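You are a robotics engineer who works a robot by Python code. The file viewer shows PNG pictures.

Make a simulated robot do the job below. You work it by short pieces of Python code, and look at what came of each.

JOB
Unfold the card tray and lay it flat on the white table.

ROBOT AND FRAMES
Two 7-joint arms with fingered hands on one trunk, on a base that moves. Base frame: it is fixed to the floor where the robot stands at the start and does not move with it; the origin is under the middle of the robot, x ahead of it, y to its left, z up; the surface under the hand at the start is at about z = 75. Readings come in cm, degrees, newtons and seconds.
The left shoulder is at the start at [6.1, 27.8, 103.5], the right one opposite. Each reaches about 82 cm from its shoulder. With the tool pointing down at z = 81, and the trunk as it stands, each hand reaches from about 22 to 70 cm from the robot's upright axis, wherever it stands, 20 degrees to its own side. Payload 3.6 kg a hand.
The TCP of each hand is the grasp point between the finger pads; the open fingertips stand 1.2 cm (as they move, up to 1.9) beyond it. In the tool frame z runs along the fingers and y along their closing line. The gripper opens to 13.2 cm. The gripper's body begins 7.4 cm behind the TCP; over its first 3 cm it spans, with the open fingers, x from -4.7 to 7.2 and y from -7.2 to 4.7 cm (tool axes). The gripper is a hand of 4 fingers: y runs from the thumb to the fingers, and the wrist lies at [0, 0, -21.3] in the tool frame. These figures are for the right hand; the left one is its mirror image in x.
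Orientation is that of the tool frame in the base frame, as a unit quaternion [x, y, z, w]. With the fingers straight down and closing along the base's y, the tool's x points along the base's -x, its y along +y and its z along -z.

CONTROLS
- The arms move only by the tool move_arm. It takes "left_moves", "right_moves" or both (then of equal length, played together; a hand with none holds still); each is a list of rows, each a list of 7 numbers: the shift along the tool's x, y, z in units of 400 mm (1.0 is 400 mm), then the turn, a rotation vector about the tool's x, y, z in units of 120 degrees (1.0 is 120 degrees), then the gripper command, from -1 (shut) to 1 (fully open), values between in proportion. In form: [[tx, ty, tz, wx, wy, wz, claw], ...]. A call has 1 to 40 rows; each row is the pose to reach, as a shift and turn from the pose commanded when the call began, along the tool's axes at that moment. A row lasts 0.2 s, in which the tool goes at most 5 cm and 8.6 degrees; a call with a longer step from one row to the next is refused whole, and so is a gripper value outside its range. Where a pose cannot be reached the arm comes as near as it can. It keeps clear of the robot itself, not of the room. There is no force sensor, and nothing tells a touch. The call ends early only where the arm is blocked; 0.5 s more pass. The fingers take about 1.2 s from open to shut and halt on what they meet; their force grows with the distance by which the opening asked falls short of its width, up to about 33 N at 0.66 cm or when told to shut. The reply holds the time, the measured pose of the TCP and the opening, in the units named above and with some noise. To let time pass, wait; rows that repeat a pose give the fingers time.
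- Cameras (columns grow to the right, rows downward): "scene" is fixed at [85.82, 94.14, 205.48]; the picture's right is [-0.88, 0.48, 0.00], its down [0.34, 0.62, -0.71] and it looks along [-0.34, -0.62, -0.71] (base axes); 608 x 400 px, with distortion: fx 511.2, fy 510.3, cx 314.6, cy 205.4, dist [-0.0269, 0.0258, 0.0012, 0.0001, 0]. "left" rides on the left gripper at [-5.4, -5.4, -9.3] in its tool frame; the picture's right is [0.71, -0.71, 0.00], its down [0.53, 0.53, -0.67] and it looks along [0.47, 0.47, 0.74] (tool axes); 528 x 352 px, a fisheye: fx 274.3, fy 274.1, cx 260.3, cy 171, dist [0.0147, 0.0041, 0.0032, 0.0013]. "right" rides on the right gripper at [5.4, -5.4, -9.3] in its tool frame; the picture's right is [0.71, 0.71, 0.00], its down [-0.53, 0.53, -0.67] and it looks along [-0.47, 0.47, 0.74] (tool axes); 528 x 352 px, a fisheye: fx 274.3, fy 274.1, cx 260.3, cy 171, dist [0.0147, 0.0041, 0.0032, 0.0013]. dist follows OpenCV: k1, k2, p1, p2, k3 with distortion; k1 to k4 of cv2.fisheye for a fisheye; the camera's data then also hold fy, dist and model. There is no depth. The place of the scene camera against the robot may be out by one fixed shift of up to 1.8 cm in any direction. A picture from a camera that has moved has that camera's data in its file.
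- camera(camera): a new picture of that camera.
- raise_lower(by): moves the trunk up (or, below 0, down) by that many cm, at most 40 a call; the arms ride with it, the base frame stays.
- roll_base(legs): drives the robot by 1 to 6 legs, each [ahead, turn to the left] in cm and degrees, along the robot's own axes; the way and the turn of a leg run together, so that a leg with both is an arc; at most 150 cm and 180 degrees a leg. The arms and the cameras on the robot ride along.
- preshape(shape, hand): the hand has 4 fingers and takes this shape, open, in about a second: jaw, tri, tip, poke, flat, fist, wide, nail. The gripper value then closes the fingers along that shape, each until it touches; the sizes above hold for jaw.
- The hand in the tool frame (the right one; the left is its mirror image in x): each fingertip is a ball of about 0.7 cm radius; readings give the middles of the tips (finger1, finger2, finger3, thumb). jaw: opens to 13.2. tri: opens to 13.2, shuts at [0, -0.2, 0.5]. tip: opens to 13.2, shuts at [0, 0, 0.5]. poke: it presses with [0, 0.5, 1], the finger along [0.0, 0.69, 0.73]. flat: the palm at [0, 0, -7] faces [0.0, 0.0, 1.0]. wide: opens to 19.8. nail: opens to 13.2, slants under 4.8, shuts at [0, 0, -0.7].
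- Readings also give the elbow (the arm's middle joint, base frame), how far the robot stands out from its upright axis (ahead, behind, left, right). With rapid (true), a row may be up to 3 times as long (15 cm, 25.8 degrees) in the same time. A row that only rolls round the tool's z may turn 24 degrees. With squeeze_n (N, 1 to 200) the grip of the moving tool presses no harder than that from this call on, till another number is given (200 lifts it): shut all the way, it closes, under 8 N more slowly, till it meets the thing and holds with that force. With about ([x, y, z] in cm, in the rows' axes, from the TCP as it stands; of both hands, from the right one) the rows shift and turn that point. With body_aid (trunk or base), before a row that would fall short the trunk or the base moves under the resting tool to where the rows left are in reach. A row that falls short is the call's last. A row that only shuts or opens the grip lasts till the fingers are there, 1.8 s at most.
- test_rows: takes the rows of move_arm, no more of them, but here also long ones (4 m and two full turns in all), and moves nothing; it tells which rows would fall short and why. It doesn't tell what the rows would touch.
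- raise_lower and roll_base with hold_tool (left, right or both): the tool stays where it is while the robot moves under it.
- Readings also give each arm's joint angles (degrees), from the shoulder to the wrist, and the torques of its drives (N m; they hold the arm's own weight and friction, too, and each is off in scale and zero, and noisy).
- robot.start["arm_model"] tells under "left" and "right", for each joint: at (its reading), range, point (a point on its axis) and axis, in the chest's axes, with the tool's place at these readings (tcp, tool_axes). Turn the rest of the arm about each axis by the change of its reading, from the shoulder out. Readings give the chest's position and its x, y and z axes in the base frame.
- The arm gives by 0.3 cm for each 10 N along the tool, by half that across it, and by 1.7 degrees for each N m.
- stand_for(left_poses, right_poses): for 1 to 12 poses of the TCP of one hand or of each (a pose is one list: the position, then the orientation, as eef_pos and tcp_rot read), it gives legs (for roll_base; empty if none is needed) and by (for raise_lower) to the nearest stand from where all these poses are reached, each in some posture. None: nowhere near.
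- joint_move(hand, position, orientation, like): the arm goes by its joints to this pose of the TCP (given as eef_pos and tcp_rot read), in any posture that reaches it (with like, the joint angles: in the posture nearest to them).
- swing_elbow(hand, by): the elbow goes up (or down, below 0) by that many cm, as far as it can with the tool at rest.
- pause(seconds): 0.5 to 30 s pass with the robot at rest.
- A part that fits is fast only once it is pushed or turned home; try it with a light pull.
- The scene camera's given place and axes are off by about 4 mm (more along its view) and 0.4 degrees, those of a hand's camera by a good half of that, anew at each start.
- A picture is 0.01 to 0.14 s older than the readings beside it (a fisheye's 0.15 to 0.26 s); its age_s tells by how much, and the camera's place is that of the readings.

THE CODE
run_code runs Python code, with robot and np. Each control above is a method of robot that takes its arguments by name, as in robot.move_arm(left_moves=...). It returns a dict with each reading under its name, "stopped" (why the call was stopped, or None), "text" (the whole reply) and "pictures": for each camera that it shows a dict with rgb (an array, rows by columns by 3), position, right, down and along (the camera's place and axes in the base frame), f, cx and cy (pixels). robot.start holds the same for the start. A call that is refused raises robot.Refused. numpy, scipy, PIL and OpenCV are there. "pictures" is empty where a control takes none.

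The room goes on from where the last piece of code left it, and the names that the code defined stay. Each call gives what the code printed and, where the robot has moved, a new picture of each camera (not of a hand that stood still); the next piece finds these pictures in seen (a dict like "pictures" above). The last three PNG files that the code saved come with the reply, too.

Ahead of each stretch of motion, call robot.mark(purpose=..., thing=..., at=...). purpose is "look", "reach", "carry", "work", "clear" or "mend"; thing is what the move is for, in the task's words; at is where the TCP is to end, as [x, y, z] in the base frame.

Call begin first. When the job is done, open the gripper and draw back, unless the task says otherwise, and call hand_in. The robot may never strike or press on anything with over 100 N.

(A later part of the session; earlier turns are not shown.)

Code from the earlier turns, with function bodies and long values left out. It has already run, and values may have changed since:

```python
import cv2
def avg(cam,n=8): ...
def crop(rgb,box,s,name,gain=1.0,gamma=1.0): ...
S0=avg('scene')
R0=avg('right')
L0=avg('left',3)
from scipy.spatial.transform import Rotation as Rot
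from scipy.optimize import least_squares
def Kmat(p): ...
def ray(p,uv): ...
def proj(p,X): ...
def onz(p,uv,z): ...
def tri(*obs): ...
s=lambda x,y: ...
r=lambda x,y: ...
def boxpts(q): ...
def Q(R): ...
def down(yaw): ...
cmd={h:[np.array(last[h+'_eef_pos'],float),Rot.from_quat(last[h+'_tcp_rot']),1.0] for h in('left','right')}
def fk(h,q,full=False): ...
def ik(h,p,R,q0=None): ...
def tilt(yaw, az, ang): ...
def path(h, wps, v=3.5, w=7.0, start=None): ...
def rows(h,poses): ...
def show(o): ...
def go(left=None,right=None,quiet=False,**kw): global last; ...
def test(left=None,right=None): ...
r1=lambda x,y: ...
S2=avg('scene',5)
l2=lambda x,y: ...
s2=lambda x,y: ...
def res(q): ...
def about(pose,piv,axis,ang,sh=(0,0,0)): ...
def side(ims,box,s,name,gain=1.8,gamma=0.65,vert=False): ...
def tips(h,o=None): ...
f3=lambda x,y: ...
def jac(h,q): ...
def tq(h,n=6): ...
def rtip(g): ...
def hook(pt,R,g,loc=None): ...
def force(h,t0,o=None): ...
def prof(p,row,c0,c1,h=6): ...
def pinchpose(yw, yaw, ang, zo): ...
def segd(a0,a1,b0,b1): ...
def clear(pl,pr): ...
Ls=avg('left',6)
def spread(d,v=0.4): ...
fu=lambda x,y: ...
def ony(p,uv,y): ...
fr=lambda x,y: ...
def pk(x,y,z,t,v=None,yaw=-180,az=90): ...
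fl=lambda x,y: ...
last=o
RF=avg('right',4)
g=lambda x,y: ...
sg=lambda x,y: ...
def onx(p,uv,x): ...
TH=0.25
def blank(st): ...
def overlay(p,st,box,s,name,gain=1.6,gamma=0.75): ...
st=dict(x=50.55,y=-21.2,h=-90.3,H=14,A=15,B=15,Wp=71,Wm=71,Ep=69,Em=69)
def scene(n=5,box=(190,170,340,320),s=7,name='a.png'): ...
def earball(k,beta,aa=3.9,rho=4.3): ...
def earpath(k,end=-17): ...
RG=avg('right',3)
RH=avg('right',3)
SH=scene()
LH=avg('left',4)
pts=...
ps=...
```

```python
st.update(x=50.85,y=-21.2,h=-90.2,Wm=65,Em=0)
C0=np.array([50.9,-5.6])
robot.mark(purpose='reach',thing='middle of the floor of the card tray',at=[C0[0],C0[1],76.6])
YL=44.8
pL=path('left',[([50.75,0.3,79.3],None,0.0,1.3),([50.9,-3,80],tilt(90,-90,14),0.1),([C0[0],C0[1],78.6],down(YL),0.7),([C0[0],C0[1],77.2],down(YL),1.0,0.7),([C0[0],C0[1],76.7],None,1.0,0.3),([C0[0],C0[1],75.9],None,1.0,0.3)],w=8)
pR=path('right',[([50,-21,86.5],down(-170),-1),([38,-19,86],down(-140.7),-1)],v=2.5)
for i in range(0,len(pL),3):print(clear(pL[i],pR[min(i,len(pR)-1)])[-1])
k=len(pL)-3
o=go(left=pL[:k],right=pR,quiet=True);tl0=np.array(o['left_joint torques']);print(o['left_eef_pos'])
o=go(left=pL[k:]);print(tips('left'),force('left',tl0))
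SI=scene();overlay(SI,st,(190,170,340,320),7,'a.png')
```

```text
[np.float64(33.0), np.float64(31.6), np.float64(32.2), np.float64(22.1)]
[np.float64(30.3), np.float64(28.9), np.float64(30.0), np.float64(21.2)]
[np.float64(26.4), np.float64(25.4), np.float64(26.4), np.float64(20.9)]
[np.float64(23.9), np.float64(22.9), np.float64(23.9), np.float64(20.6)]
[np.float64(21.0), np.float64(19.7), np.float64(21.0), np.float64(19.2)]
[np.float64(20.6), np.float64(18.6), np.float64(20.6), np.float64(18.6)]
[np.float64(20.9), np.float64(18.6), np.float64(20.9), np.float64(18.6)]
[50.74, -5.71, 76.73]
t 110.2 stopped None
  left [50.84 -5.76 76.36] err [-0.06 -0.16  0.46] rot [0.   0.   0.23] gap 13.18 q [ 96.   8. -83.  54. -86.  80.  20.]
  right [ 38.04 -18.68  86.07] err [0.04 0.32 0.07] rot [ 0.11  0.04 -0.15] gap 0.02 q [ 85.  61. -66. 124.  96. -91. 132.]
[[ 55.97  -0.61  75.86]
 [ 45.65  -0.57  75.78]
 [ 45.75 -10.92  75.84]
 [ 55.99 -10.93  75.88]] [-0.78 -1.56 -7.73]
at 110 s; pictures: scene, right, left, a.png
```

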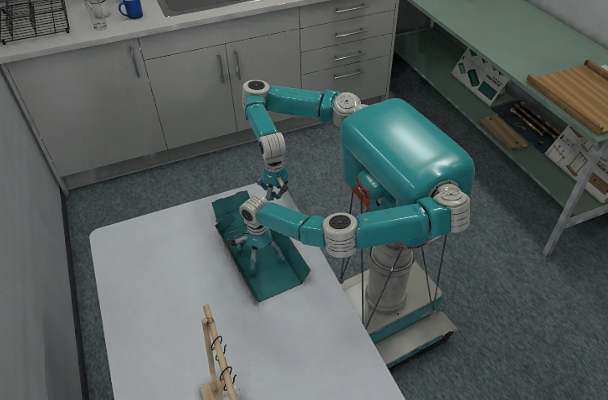

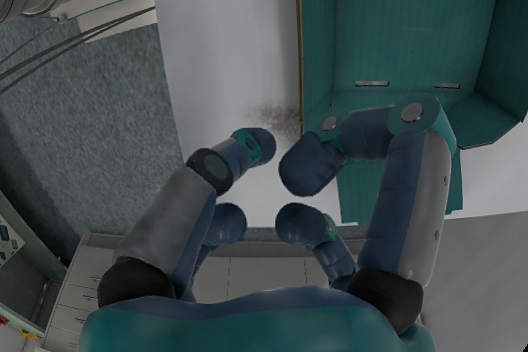

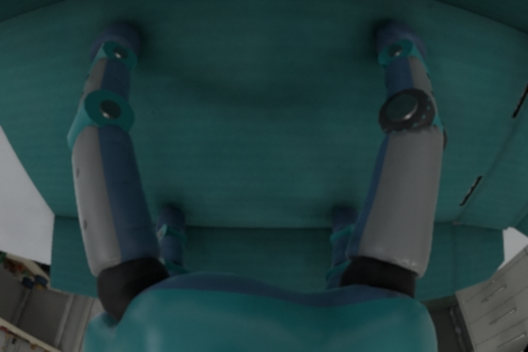

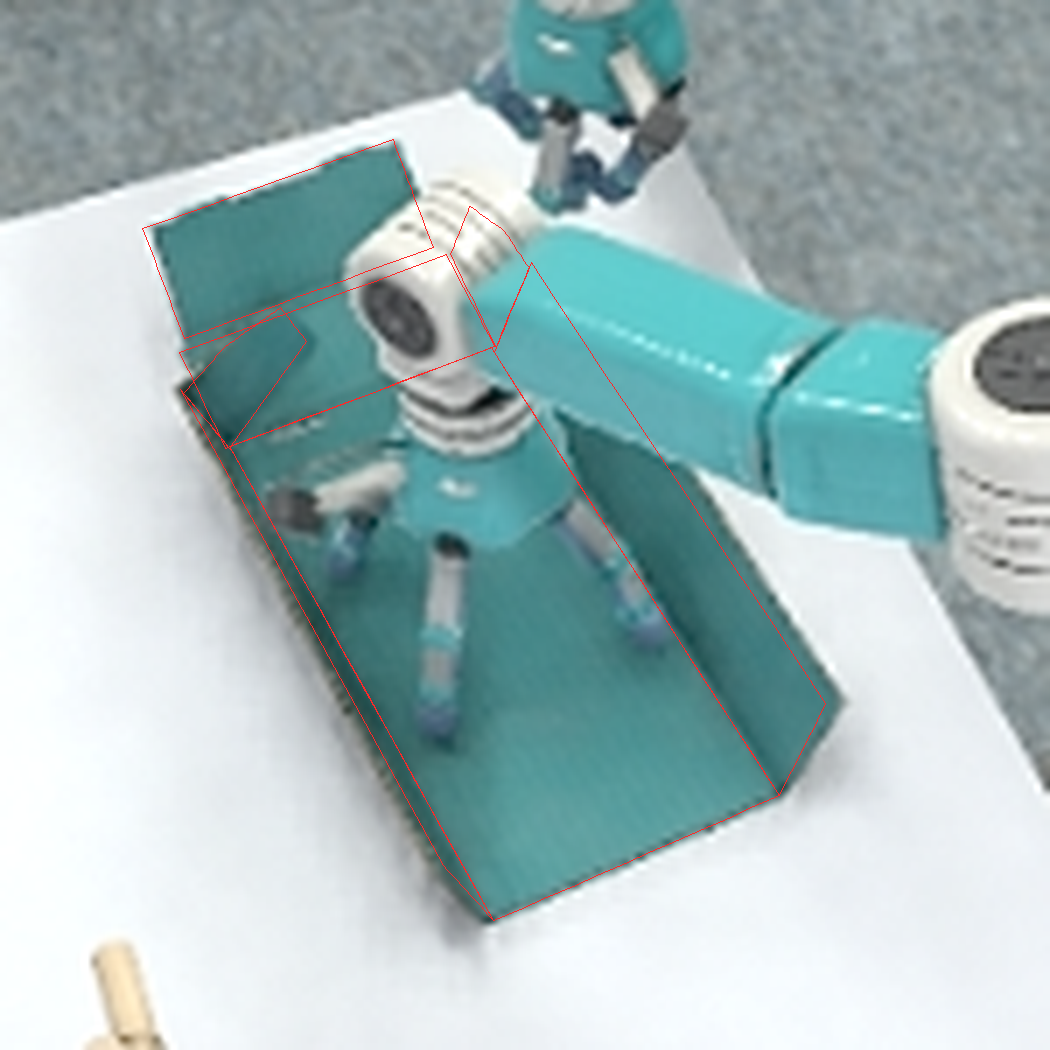

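```python
ZT=74.95
RI=avg('right',4)
def edgefit(p,rows_,c0,c1,z=None):
    P_=[]
    for r0 in rows_:
        pr=p['rgb'][r0-1:r0+2,c0:c1].mean((0,2));d=np.diff(cv2.GaussianBlur(pr[None],(0,0),0.8)[0]);i=d.argmax()
        P_.append(onz(p,(c0+i+0.5,r0),ZT if z is None else z))
    return np.array(P_)
E=edgefit(RI,range(40,160,15),145,195);print(E,np.polyfit(E[:,1],E[:,0],1))
print([onz(RI,uv,ZT+TH) for uv in[(355,84),(389,85),(434,86),(461,86)]])
robot.mark(purpose='carry',thing='card tray, near wall over the edge of the white table',at=[39,6,76.4])
YL2=YL-5.5
o=go(left=path('left',[([46.1,6,75.9],down(YL2),1.0,1.3)]),right=path('right',[([38,-11,86],None,-1,1.0)]));print(force('left',tl0))
SJ=scene(box=(200,180,360,340),s=6.5);LJ=avg('left',3);RJ=avg('right',3)
```

```text
[[ 30.75 -15.27  74.95]
 [ 30.67 -16.52  74.95]
 [ 30.5  -17.8   74.95]
 [ 30.38 -19.15  74.95]
 [ 30.26 -20.56  74.95]
 [ 30.11 -22.04  74.95]
 [ 29.93 -23.62  74.95]
 [ 29.73 -25.32  74.95]] [ 0.1  32.32]
[array([ 45.64, -20.51,  75.2 ]), array([ 48.7 , -20.65,  75.2 ]), array([ 53.28, -20.7 ,  75.2 ]), array([ 56.41, -20.61,  75.2 ])]
t 112.7 stopped None
  left [46.07  5.8  76.4 ] err [-0.03 -0.2   0.5 ] rot [-0.15  0.07 -0.15] gap 12.95 q [ 91.  33. -85.  92. -90.  77.  27.]
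  right [ 38.02 -10.66  85.9 ] err [ 0.02  0.34 -0.1 ] rot [ 0.11  0.04 -0.15] gap 0.02 q [ 90.  46. -68. 117.  95. -92. 141.]
[-1.06  1.28 -5.09]
at 113 s; pictures: scene, right, left, a.png
```

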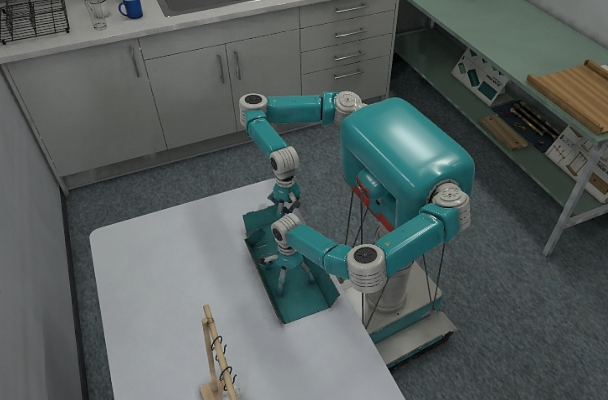

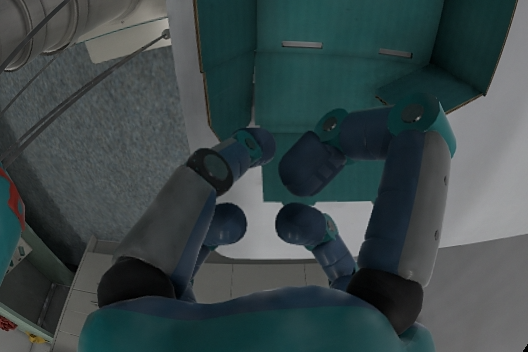

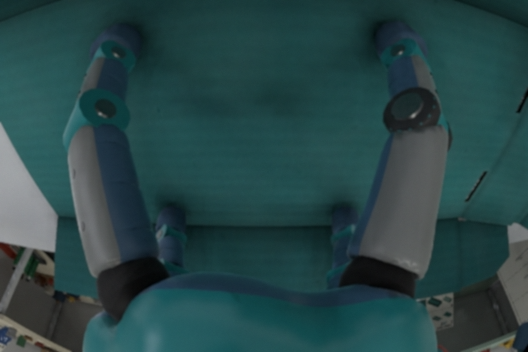

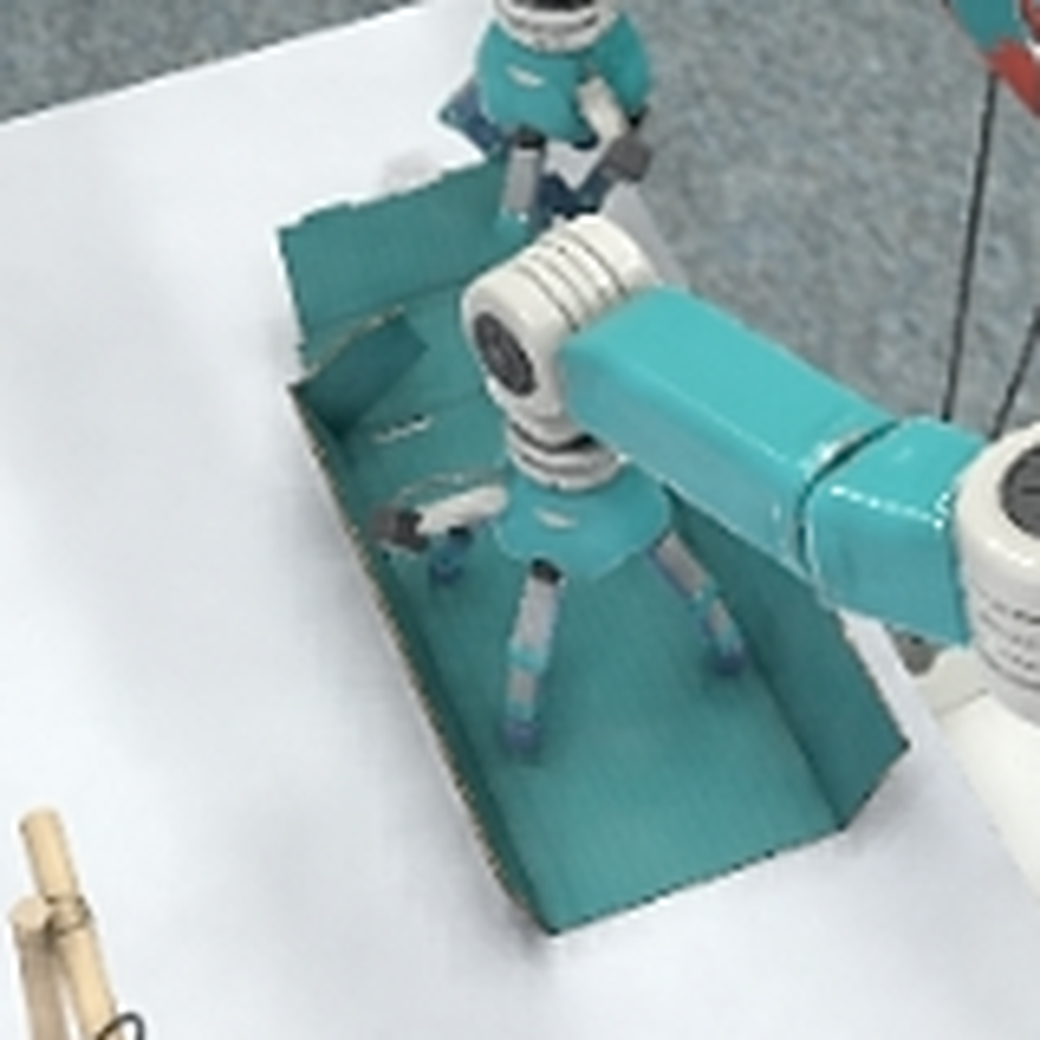

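```python
print([onz(RJ,uv,ZT+TH) for uv in[(282,43),(321,45),(380,51),(412,54)]])
b0=np.array(last['robot x, y, heading'])
o=robot.roll_base(legs=[[-6.8,0]]);last=o
b1=np.array(o['robot x, y, heading']);print(b0,b1,o['stopped'])
Rb_=Rot.from_euler('z',b1[2]-b0[2],degrees=True)
for h in cmd:
    cmd[h][0]=Rb_.apply(cmd[h][0]-[b0[0],b0[1],0])+[b1[0],b1[1],0];cmd[h][1]=Rb_*cmd[h][1]
show(o);print(force('left',tl0))
RK=avg('right',4);LK=avg('left',3)
print([onz(RK,uv,ZT+TH) for uv in[(282,43),(321,45),(380,51),(412,54)]])
crop(RK['rgb'],(150,0,528,260),3,'a.png',1.8,.7)
```

```text
[array([39.88, -8.81, 75.2 ]), array([42.79, -9.15, 75.2 ]), array([47.57, -9.69, 75.2 ]), array([50.49, -9.86, 75.2 ])]
[ 0.05 -0.01  0.2 ] [-6.61 -0.2  -0.1 ] None
t 115.9 stopped None
  left [39.27  5.91 76.26] err [-0.2   0.34  0.36] rot [-0.07 -0.15  0.15] gap 13.14 q [ 91.  33. -85.  92. -90.  77.  27.]
  right [ 31.11 -10.72  85.95] err [-0.17  0.67 -0.05] rot [0.11 0.04 0.15] gap 0.02 q [ 90.  46. -69. 117.  95. -92. 141.]
[-0.87 -1.93 -7.58]
[array([32.89, -8.76, 75.2 ]), array([35.78, -9.08, 75.2 ]), array([40.54, -9.61, 75.2 ]), array([43.44, -9.78, 75.2 ])]
at 116 s; pictures: scene, right, left, a.png
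```

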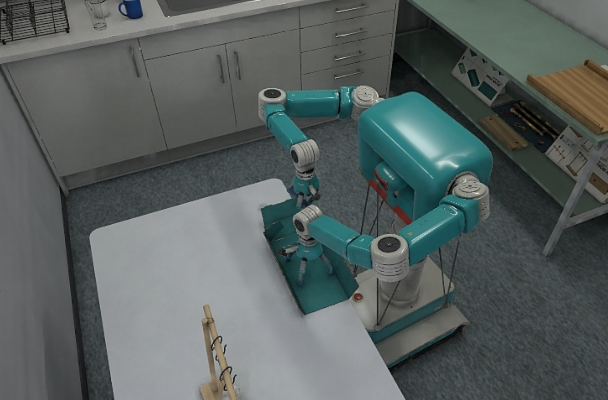

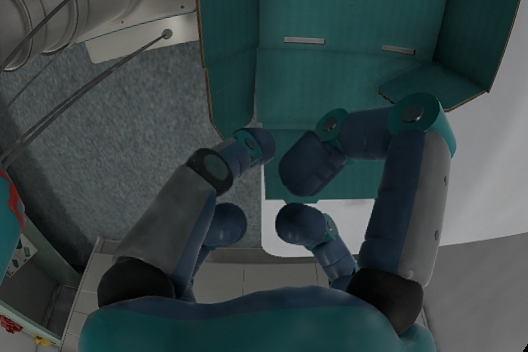

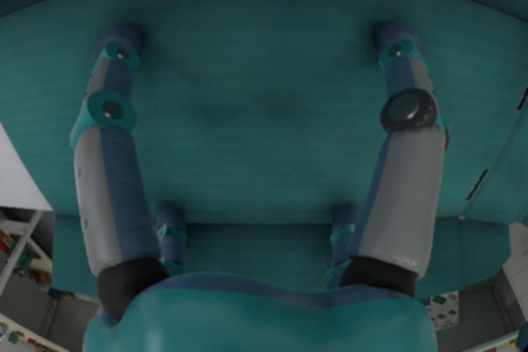

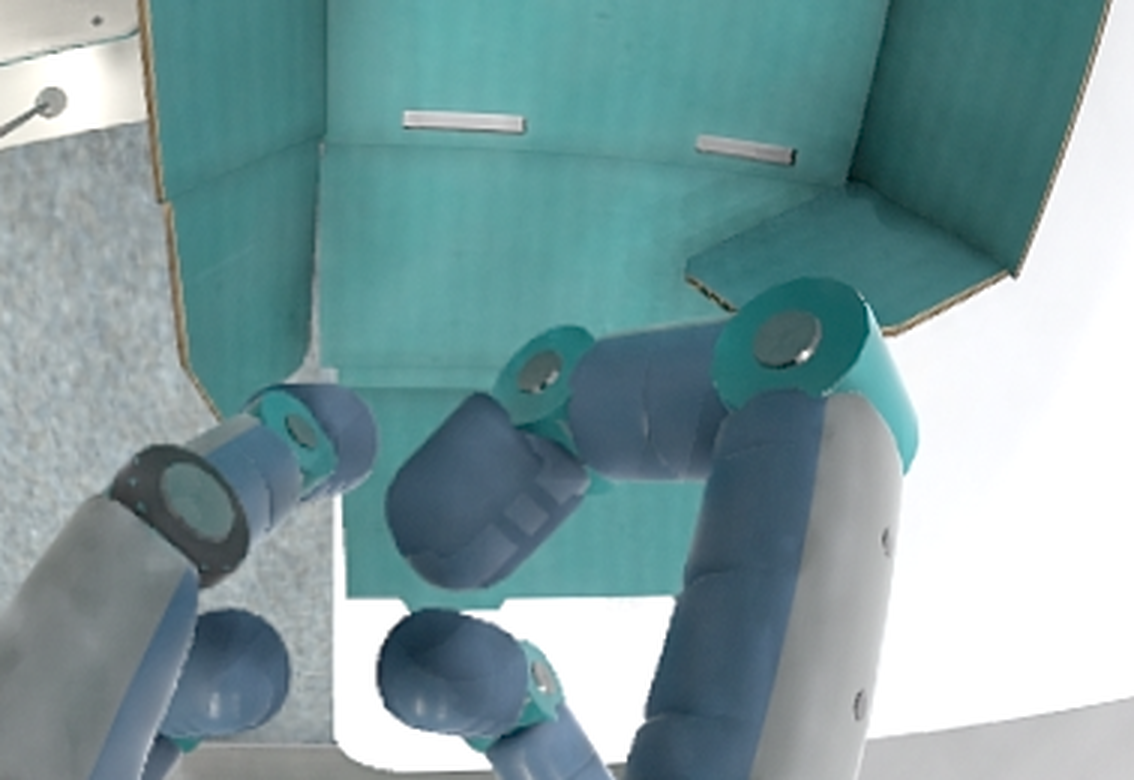

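```python
cmd['left'][0]=np.array([39.3,6.1,75.9]);cmd['left'][1]=down(YL2)
cmd['right'][0]=np.array([31.09,-11.06,86.0]);cmd['right'][1]=down(-140.7)
GEO=dict(W=7.15,Lf=31.2,hw=5.65,e0=0.3)
def blank(st):
    h=np.radians(st['h']);u=np.array([np.cos(h),np.sin(h),0]);v=np.array([-u[1],u[0],0]);z=np.array([0,0,1.]);o=np.array([st['x'],st['y'],ZT+TH])
    Pn={};W=GEO['W'];Lf=GEO['Lf'];hw=GEO['hw']
    Pn['floor']=[o+v*W,o-v*W,o-v*W-u*Lf,o+v*W-u*Lf]
    def d(a):return u*np.cos(np.radians(a))+z*np.sin(np.radians(a))
    A=o+5.8*d(st['H']);B=A+0.62*d(st['H']+st['A']);E=B+5.5*d(st['H']+st['A']+st['B'])
    Pn['end']=[o+v*7.15,o-v*7.15,A-v*7.15,A+v*7.15];Pn['flap']=[B+v*6.68,B-v*6.68,E-v*6.68,E+v*6.68]
    Pn['slot1']=[o-u*.45+v*2.3,o-u*.45+v*5.35,o-u*.85+v*5.35,o-u*.85+v*2.3];Pn['slot2']=[o-u*.45-v*2.3,o-u*.45-v*5.35,o-u*.85-v*5.35,o-u*.85-v*2.3]
    for sg_,k in((1,'p'),(-1,'m')):
        w=np.radians(st['W'+k]);a=sg_*v*np.cos(w)+z*np.sin(w);n=-sg_*v*np.sin(w)+z*np.cos(w);c=o+sg_*v*W-u*0.25
        Pn['wall'+k]=[c,c+a*hw,c+a*hw-u*(Lf-.25),c-u*(Lf-.25)]
        b=np.radians(st['E'+k]);e=u*np.cos(b)+n*np.sin(b)
        Pn['ear'+k]=[c+a*.2,c+a*(hw-.3),c+a*(hw-.4)+e*3.9,c+a*3.9+e*6.3,c+a*.7+e*6.3]
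        Pn['fr'+k]=(c,a,n,u)
    return Pn
f3=lambda x,y:(150+x/3-.5,y/3-.5)
print('corners',onz(RK,f3(325,137),75.2),onz(RK,f3(848,180),75.2),'H',onz(RK,f3(600,155),75.2),'edge',onz(RK,f3(333,600),74.95),onz(RK,f3(333,730),74.95))
st.update(x=38.1,y=-9.95,h=-95.6,Wm=61,Em=3,Wp=70,Ep=69)
overlay(RK,st,(150,0,528,260),3,'a.png');overlay(LK,st,(0,0,528,352),2.2,'b.png')
```

```text
corners [31.11 -8.76 75.2 ] [ 45.5  -10.17  75.2 ] H [38.01 -9.63 75.2 ] edge [ 29.58 -25.52  74.95] [ 28.68 -34.18  74.95]
at 116 s; pictures: a.png, b.png
```

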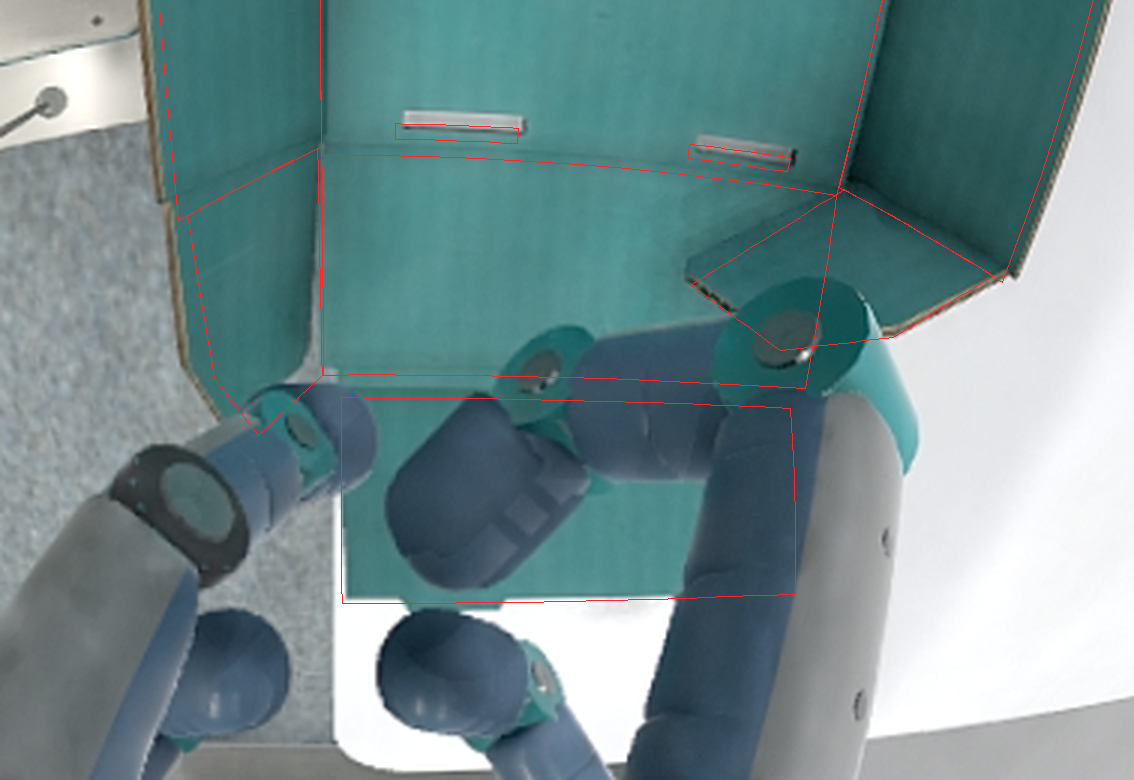

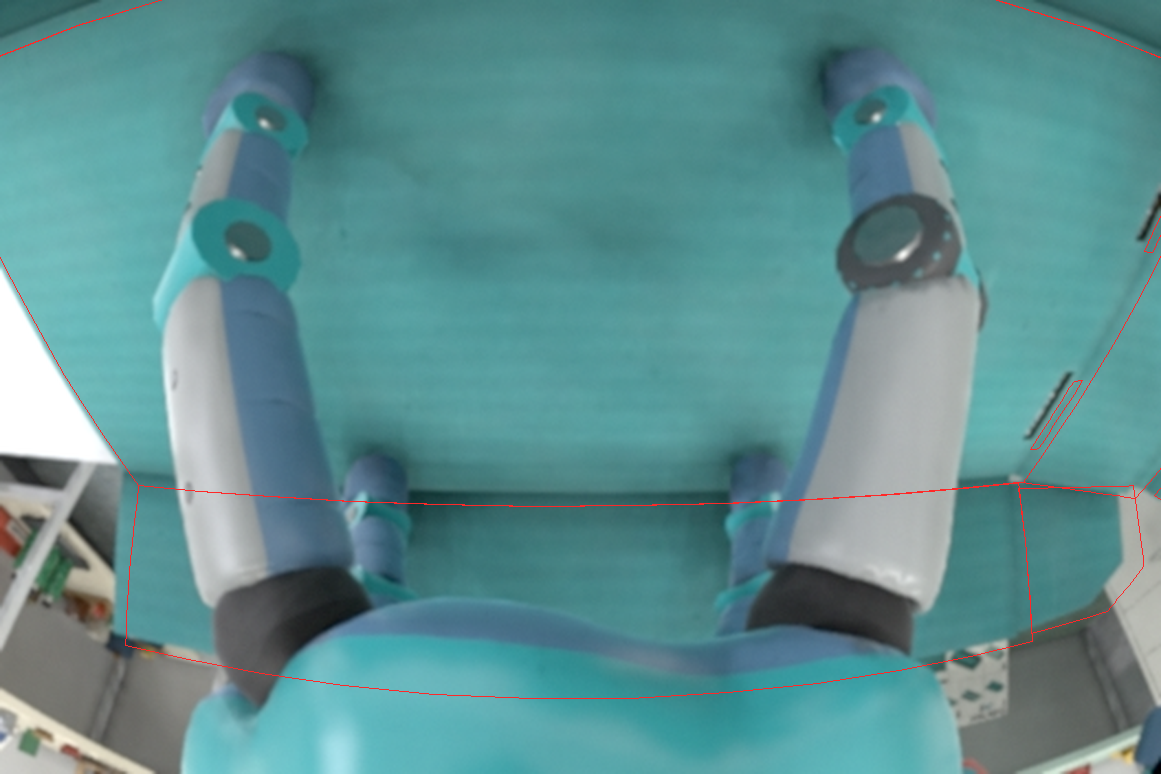

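```python
GEO['W']=7.2
st.update(x=38.3,y=-9.7,h=-95.6,Wm=56,Em=-1)
YR=-140.7
def pw(pt,v=None,yaw=None):return pk(*pt,0,v,yaw=YR if yaw is None else yaw)
def wallball(k,w,along,rho=4.6):
    c,a,n,u=blank(dict(st,**{'W'+k:w}))['fr'+k];return c+a*rho+n*0.66-u*along
st['x']-=0.35
o=None
robot.mark(purpose='work',thing='near side wall of the card tray, folded out flat',at=list(wallball('m',-14,1.8)))
pL=path('left',[(cmd['left'][0]+[-0.4,0,0],None,None,0.2),(cmd['left'][0]+[-0.4,0,-0.45],None,None,0.25)])
b=wallball('m',72,1.8)
pR=path('right',[pw(b+[0.3,0,2.5],1.3),pw(b,1.3)]+[pw(wallball('m',w,1.8),1.2) for w in np.linspace(58,-14,8)])
o=go(left=pL,right=pR);print(tips('right')[3],force('left',tl0))
RM=avg('right',3);LM=avg('left',3)
o=go(right=path('right',[pw(wallball('m',w,1.8),0.8) for w in(0,14,28)]))
RN=avg('right',4);LN=avg('left',4)
overlay(RM,dict(st,Wm=-14),(0,0,528,300),2.2,'a.png');overlay(RN,dict(st,Wm=0),(0,0,528,300),2.2,'b.png');overlay(LN,dict(st,Wm=0),(0,120,528,320),2.2,'c.png')
```

```text
t 119.4 stopped None
  left [39.01  5.87 76.3 ] err [ 0.11 -0.23  0.85] rot [ 0.04 -0.11 -0.15] gap 13.2 q [ 92.  33. -85.  93. -90.  77.  27.]
  right [26.05 -6.13 75.03] err [-0.13  0.33 -0.1 ] rot [ 0.11  0.04 -0.15] gap 0.02 q [ 82.  34. -79. 119.  79. -86. 153.]
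[25.85 -5.94 74.46] [ 0.44 -1.99 -9.93]
t 121.0 stopped None
  left [39.01  5.87 76.27] err [ 0.11 -0.23  0.82] rot [-0.14 -0.29 -0.29] gap 13.2 q [ 91.  33. -85.  93. -90.  77.  27.]
  right [27.09 -6.13 78.29] err [ 0.04  0.41 -0.05] rot [ 0.11  0.04 -0.29] gap 0.02 q [ 84.  35. -76. 119.  83. -88. 152.]
at 121 s; pictures: scene, right, left, a.png, b.png, c.png
```

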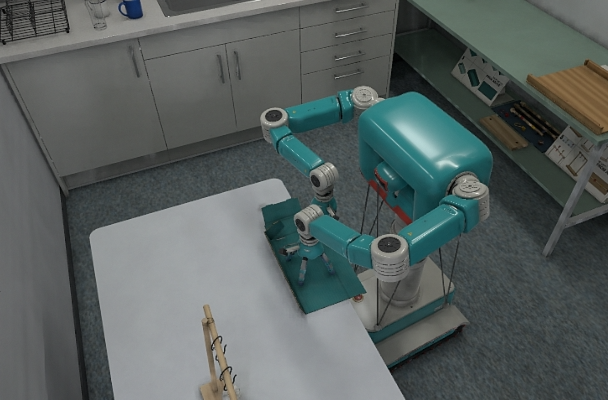

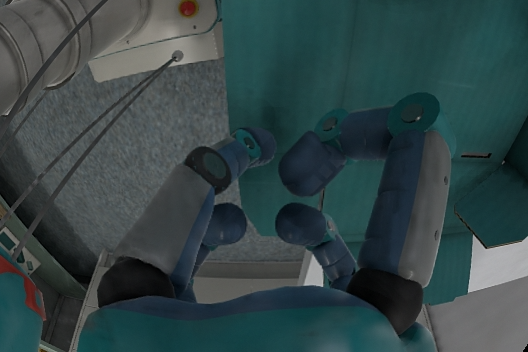

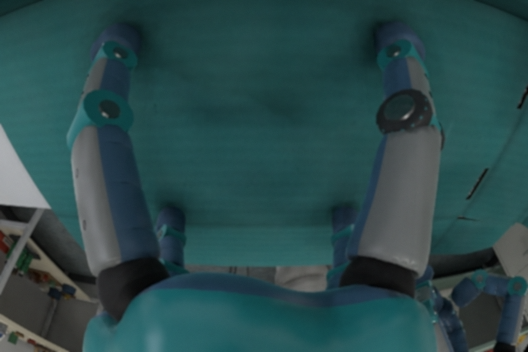

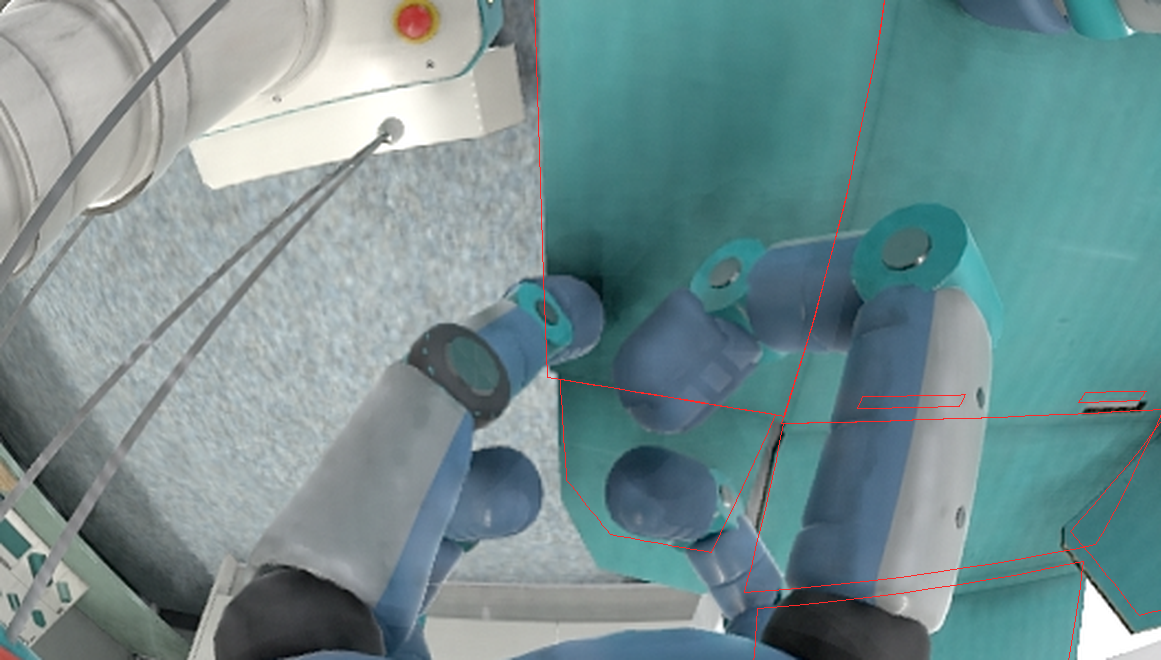

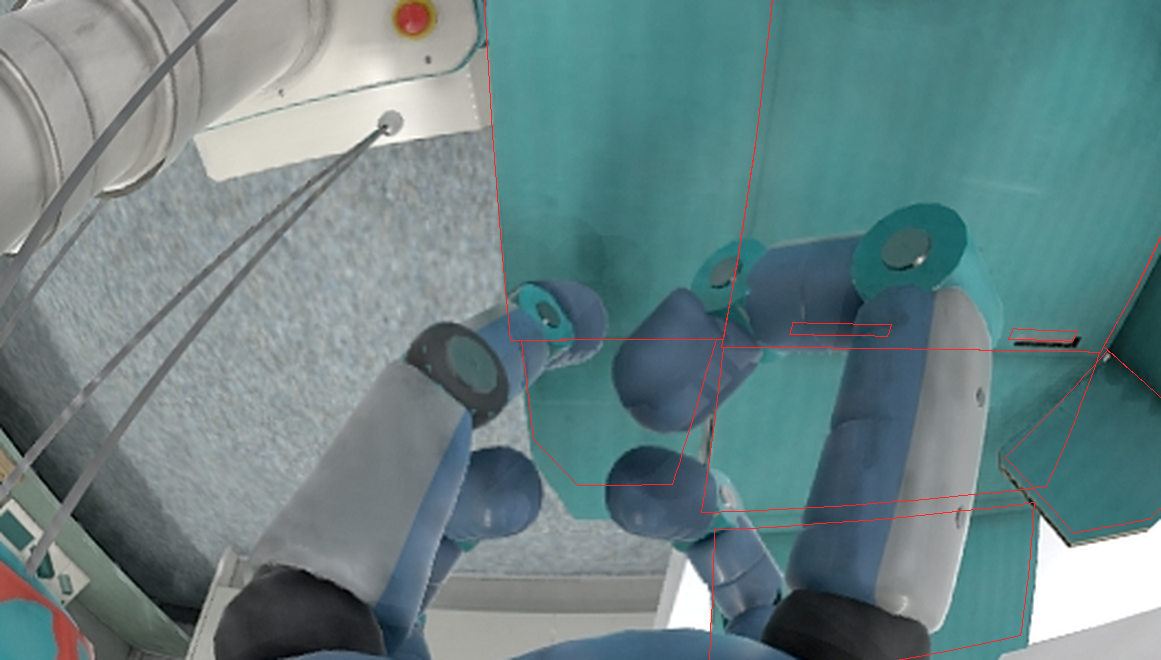

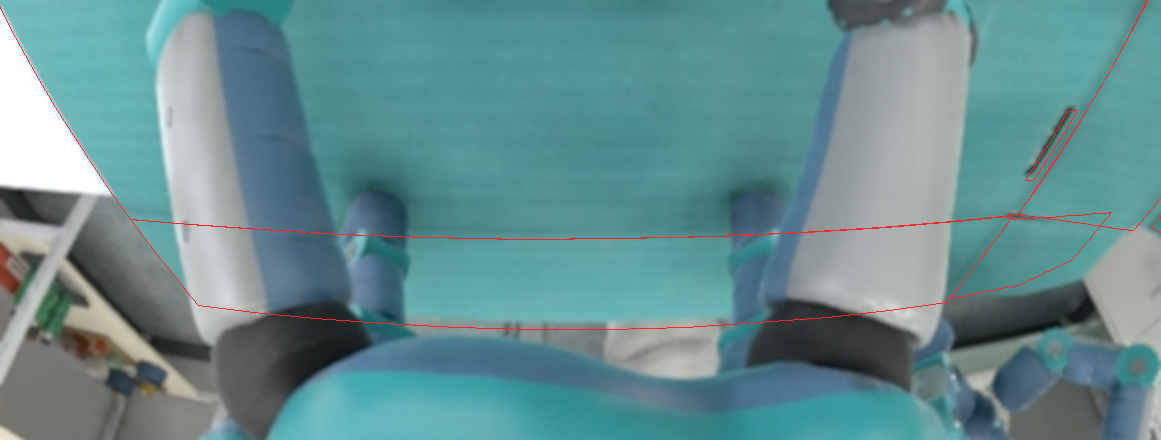

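```python
print('rack base',onz(R0,(560/2.2,517/2.2),76),onz(R0,(603/2.2,492/2.2),76),'rail tip',tri((S0,(206,305)),(R0,(598/2.2,520/2.2))),'brush',onz(L0,(25,120),77),onz(L0,(60,20),77))
st.update(Wm=0,Em=6)
def lpose(o=None):
    o=o or last;R=Rot.from_quat(o['left_tcp_rot']);x=R.apply([1,0,0])
    return np.array(o['left_eef_pos'][:2]),np.degrees(np.arctan2(-x[1],-x[0]))
def rot2(a):a=np.radians(a);return np.array([[np.cos(a),-np.sin(a)],[np.sin(a),np.cos(a)]])
def setrel():
    global REL
    p,y=lpose();REL=(rot2(-y)@(np.array([st['x'],st['y']])-p),st['h']-y)
def predict():
    p,y=lpose();q=p+rot2(y)@REL[0];st.update(x=q[0],y=q[1],h=y+REL[1])
def lfor(Hxy,h,z):
    y=h-REL[1];p=np.array(Hxy)-rot2(y)@REL[0];return (np.array([p[0],p[1]+0.2,z]),down(y),1.0)
setrel();print(REL)
ED=lambda y,inside:np.array([32.2+0.1*y,y])+inside*np.array([0.995,-0.0995])
tgt=lfor(ED(10,6.45),-185.7,75.85);print(tgt[0],ik('left',tgt[0]+[0,0,.5],tgt[1]))
mid=(np.array([47.5,7.5,75.85]),down(YL2-40),1.0)
pL=[(cmd['left'][0]+[0,0,0.1*i],cmd['left'][1],1.0) for i in range(1,5)]
pL+=path('left',[mid,tgt],v=1.2,w=5.5,start=pL[-1])
pR=path('right',[([27.5,-6,85],None,-1,1.8),([28.5,2,85.5],None,-1,0.55),([29.3,7,84.5],None,-1,0.9)])
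print(len(pL),len(pR))
for i in range(0,len(pL),4):print(clear(pL[i],pR[min(i,len(pR)-1)]))
test(left=pL,right=pR)
```

```text
rack base [82.59 26.59 76.  ] [76.1  26.58 76.  ] rail tip (array([71.55, 15.57, 88.67]), [3.56, 3.56]) brush [67.19 67.56 77.  ] [67.05 48.6  77.  ]
(array([-10.62, -11.43]), np.float64(-134.60750235803923))
[55.19  8.47 75.85] (array([  91.95,   12.33,  -80.53,   28.37,  -85.87,   82.21, -107.44]), np.float64(0.009164716381095032))
22 25
(array([ 90.,  33., -86.,  92., -91.,  77.,  27.]), np.float64(0.0), array([ 86.,  36., -74., 119.,  86., -89., 151.]), np.float64(0.0), [np.float64(17.7), np.float64(17.2), np.float64(17.7), np.float64(17.2)])
(array([ 91.,  33., -85.,  90., -90.,  77.,  20.]), np.float64(0.0), array([ 91.,  36., -69., 118.,  93., -92., 151.]), np.float64(0.0), [np.float64(19.4), np.float64(17.1), np.float64(19.4), np.float64(17.1)])
(array([ 90.,  30., -84.,  79., -89.,  78., -10.]), np.float64(0.0), array([ 92.,  32., -70., 114.,  92., -92., 151.]), np.float64(0.0), [np.float64(21.5), np.float64(19.4), np.float64(21.5), np.float64(19.4)])
(array([ 90.,  27., -83.,  66., -88.,  79., -39.]), np.float64(0.0), array([ 93.,  28., -70., 110.,  92., -93., 151.]), np.float64(0.0), [np.float64(22.7), np.float64(21.2), np.float64(23.9), np.float64(22.0)])
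(array([ 90.,  22., -82.,  53., -87.,  80., -67.]), np.float64(0.0), array([ 95.,  25., -70., 106.,  92., -93., 151.]), np.float64(0.0), [np.float64(22.1), np.float64(20.8), np.float64(25.9), np.float64(24.0)])
(array([ 91.,  15., -81.,  35., -86.,  81., -99.]), np.float64(0.01), array([ 96.,  20., -70., 100.,  91., -93., 150.]), np.float64(0.0), [np.float64(18.6), np.float64(17.5), np.float64(27.7), np.float64(26.1)])
every row is in reach
left fingertips at the last pose, as now bent (base frame): [[59.8, 2.6, 75.8], [60.9, 12.8, 75.8], [50.6, 13.9, 75.8], [49.5, 3.7, 75.8]]
right fingertips at the last pose, as now bent (base frame): [[31.0, 8.6, 87.1], [30.7, 5.8, 87.1], [28.0, 6.1, 87.1], [29.5, 7.3, 83.9]]
at 121 s; pictures: scene
```

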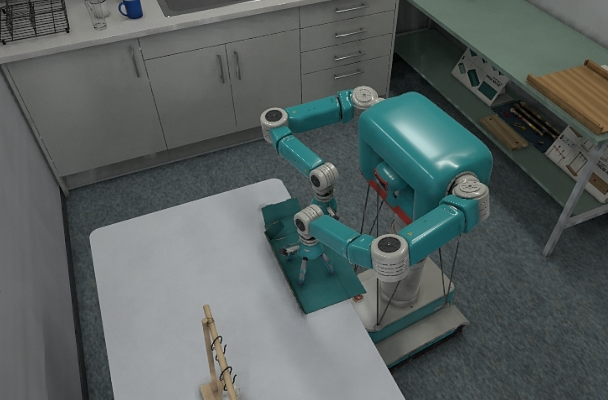

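```python
robot.mark(purpose='carry',thing='card tray, inner flap over the edge of the white table',at=list(tgt[0]))
o=go(left=pL,right=pR);print(force('left',tl0));predict();print(st)
RO=avg('right',4);LO=avg('left',3);SO=scene(box=(215,215,375,345),s=6.5)
overlay(SO,st,(215,215,375,345),6.5,'a.png');overlay(RO,st,(100,0,528,260),2.7,'b.png')
```

```text
t 126.5 stopped None
  left [55.05  8.37 76.44] err [-0.14 -0.1   0.59] rot [ 0.1  -0.05 -0.24] gap 13.06 q [  92.   13.  -81.   30.  -85.   82. -106.]
  right [29.47  7.38 84.2 ] err [ 0.17  0.38 -0.3 ] rot [ 0.11  0.04 -0.15] gap 0.02 q [ 97.  14. -72.  91.  91. -91. 148.]
[ 0.14  1.33 -1.05]
{'x': np.float64(39.486628812677054), 'y': np.float64(9.523246411486337), 'h': np.float64(-185.94320792474923), 'H': 14, 'A': 15, 'B': 15, 'Wp': 70, 'Wm': 0, 'Ep': 69, 'Em': 6}
at 126 s; pictures: scene, right, left, a.png, b.png
```

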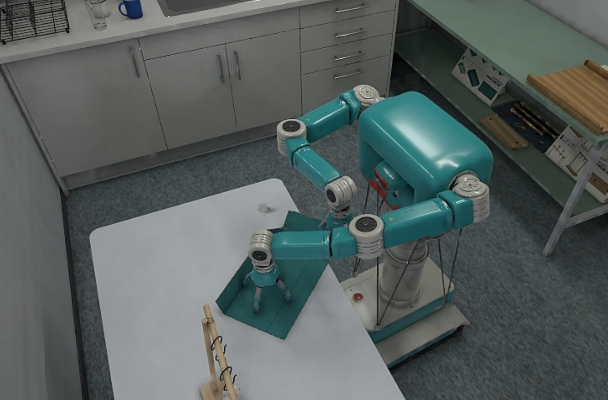

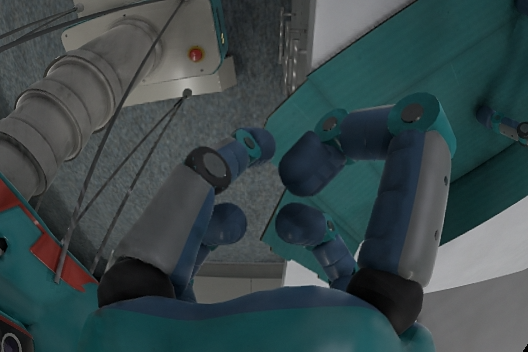

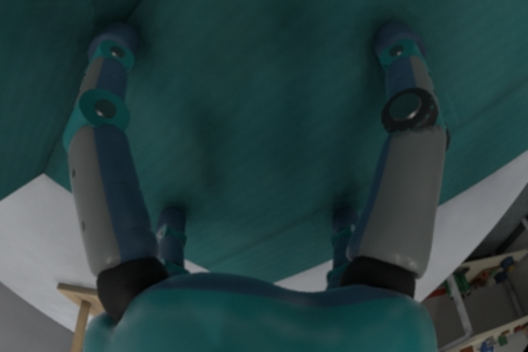

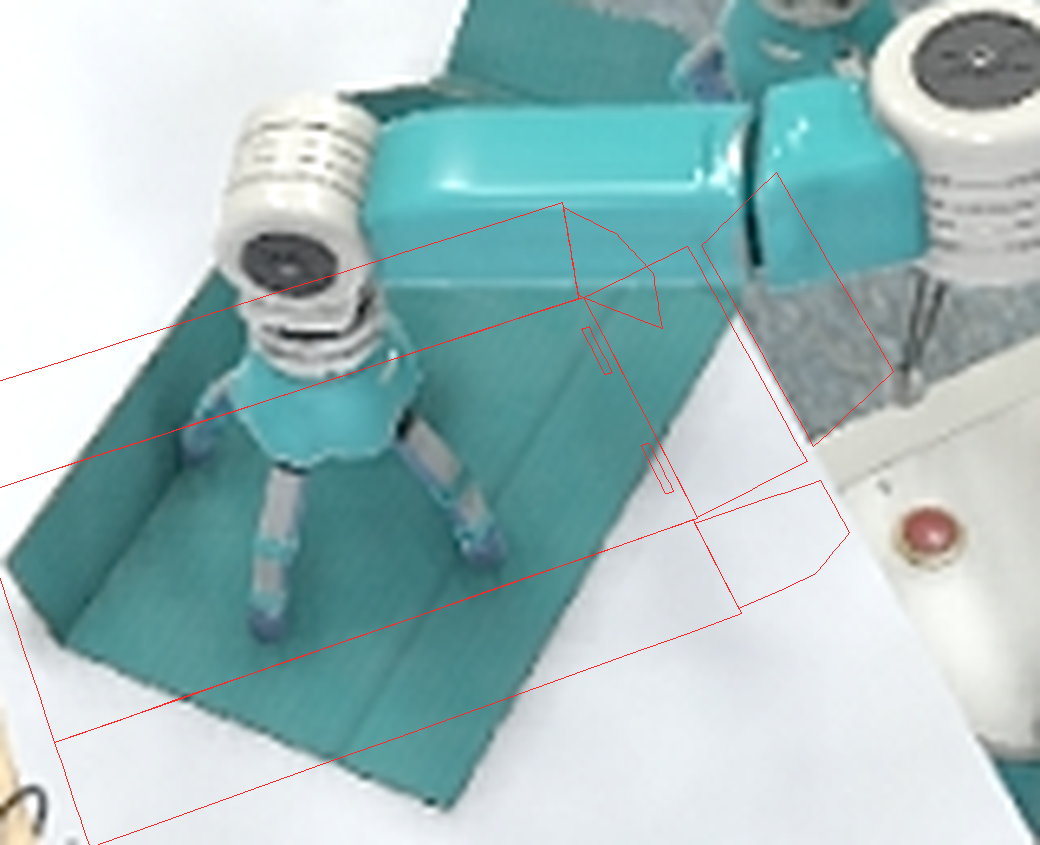

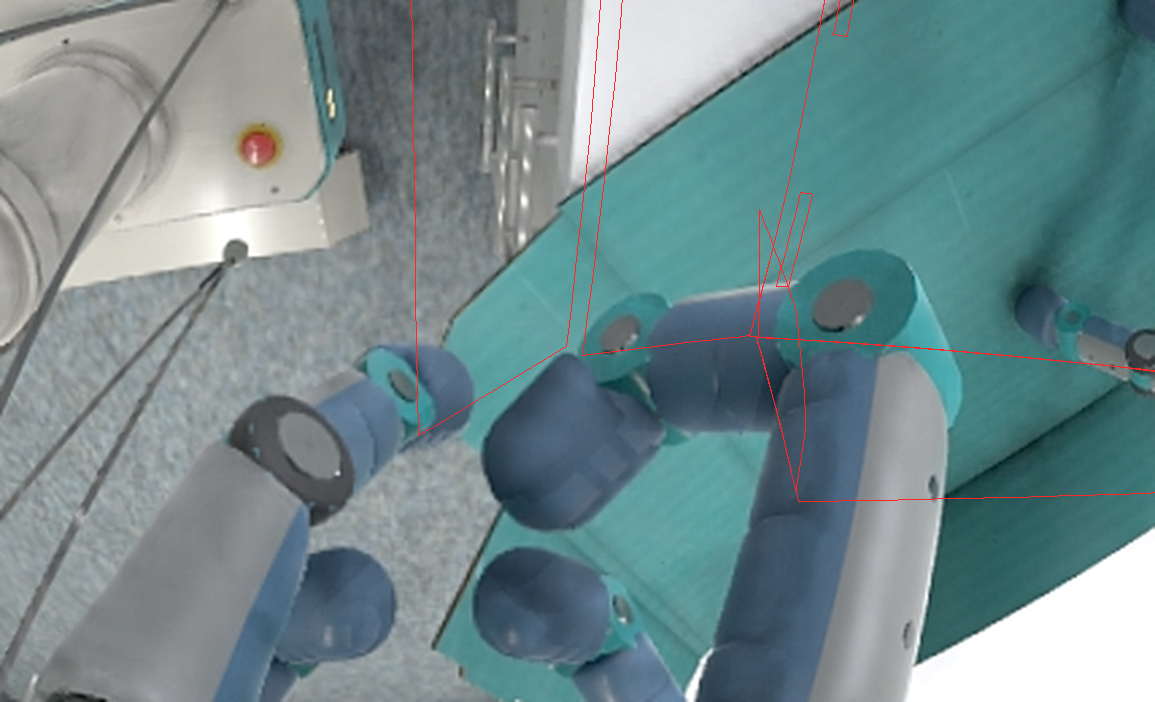

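```python
so=lambda x,y:(215+x/6.5-.5,215+y/6.5-.5)
def fitst(obs,keys,prior=None):
    def rs(q):
        s_=dict(st,**dict(zip(keys,q)));B=blank(s_);e=[]
        for p,pan,i,uv in obs:e+=list(proj(p,B[pan][i])[0]-np.array(uv))
        return e
    f=least_squares(rs,[st[k] for k in keys]);print(dict(zip(keys,np.round(f.x,2))),np.round(f.fun,1));return dict(zip(keys,f.x))
st.update(x=43,y=-2,h=-140)
ro=lambda x,y:(100+x/2.7-.5,y/2.7-.5)
st.update(fitst([(SO,'floor',3,so(62,645)),(SO,'wallm',2,so(452,808)),(SO,'wallp',2,so(5,565)),(RO,'wallm',1,ro(556,208)),(RO,'end',2,ro(433,648))],['x','y','h']))
overlay(SO,st,(205,195,365,355),6.5,'a.png');overlay(RO,st,(100,0,528,300),2.7,'b.png')
B=blank(st);c,a,n,u=B['frp'];v=np.array([-u[1],u[0],0]);o_=np.array([st['x'],st['y'],75.2])
print([(round((t-o_)@u,1),round((t-o_)@v,1)) for t in list(tips('left'))+[np.array(last['left_eef_pos'])]])
```

```text
{'x': np.float64(38.79), 'y': np.float64(-5.79), 'h': np.float64(-144.04)} [ -0.1  -6.5  -0.9  -6.3   0.8  -6.8 -15.1  26.9  19.3 -47.8]
[(np.float64(-21.8), np.float64(5.5)), (np.float64(-28.7), np.float64(-2.3)), (np.float64(-21.1), np.float64(-9.2)), (np.float64(-14.2), np.float64(-1.6)), (np.float64(-21.5), np.float64(-1.9))]
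at 126 s; pictures: a.png, b.png
```

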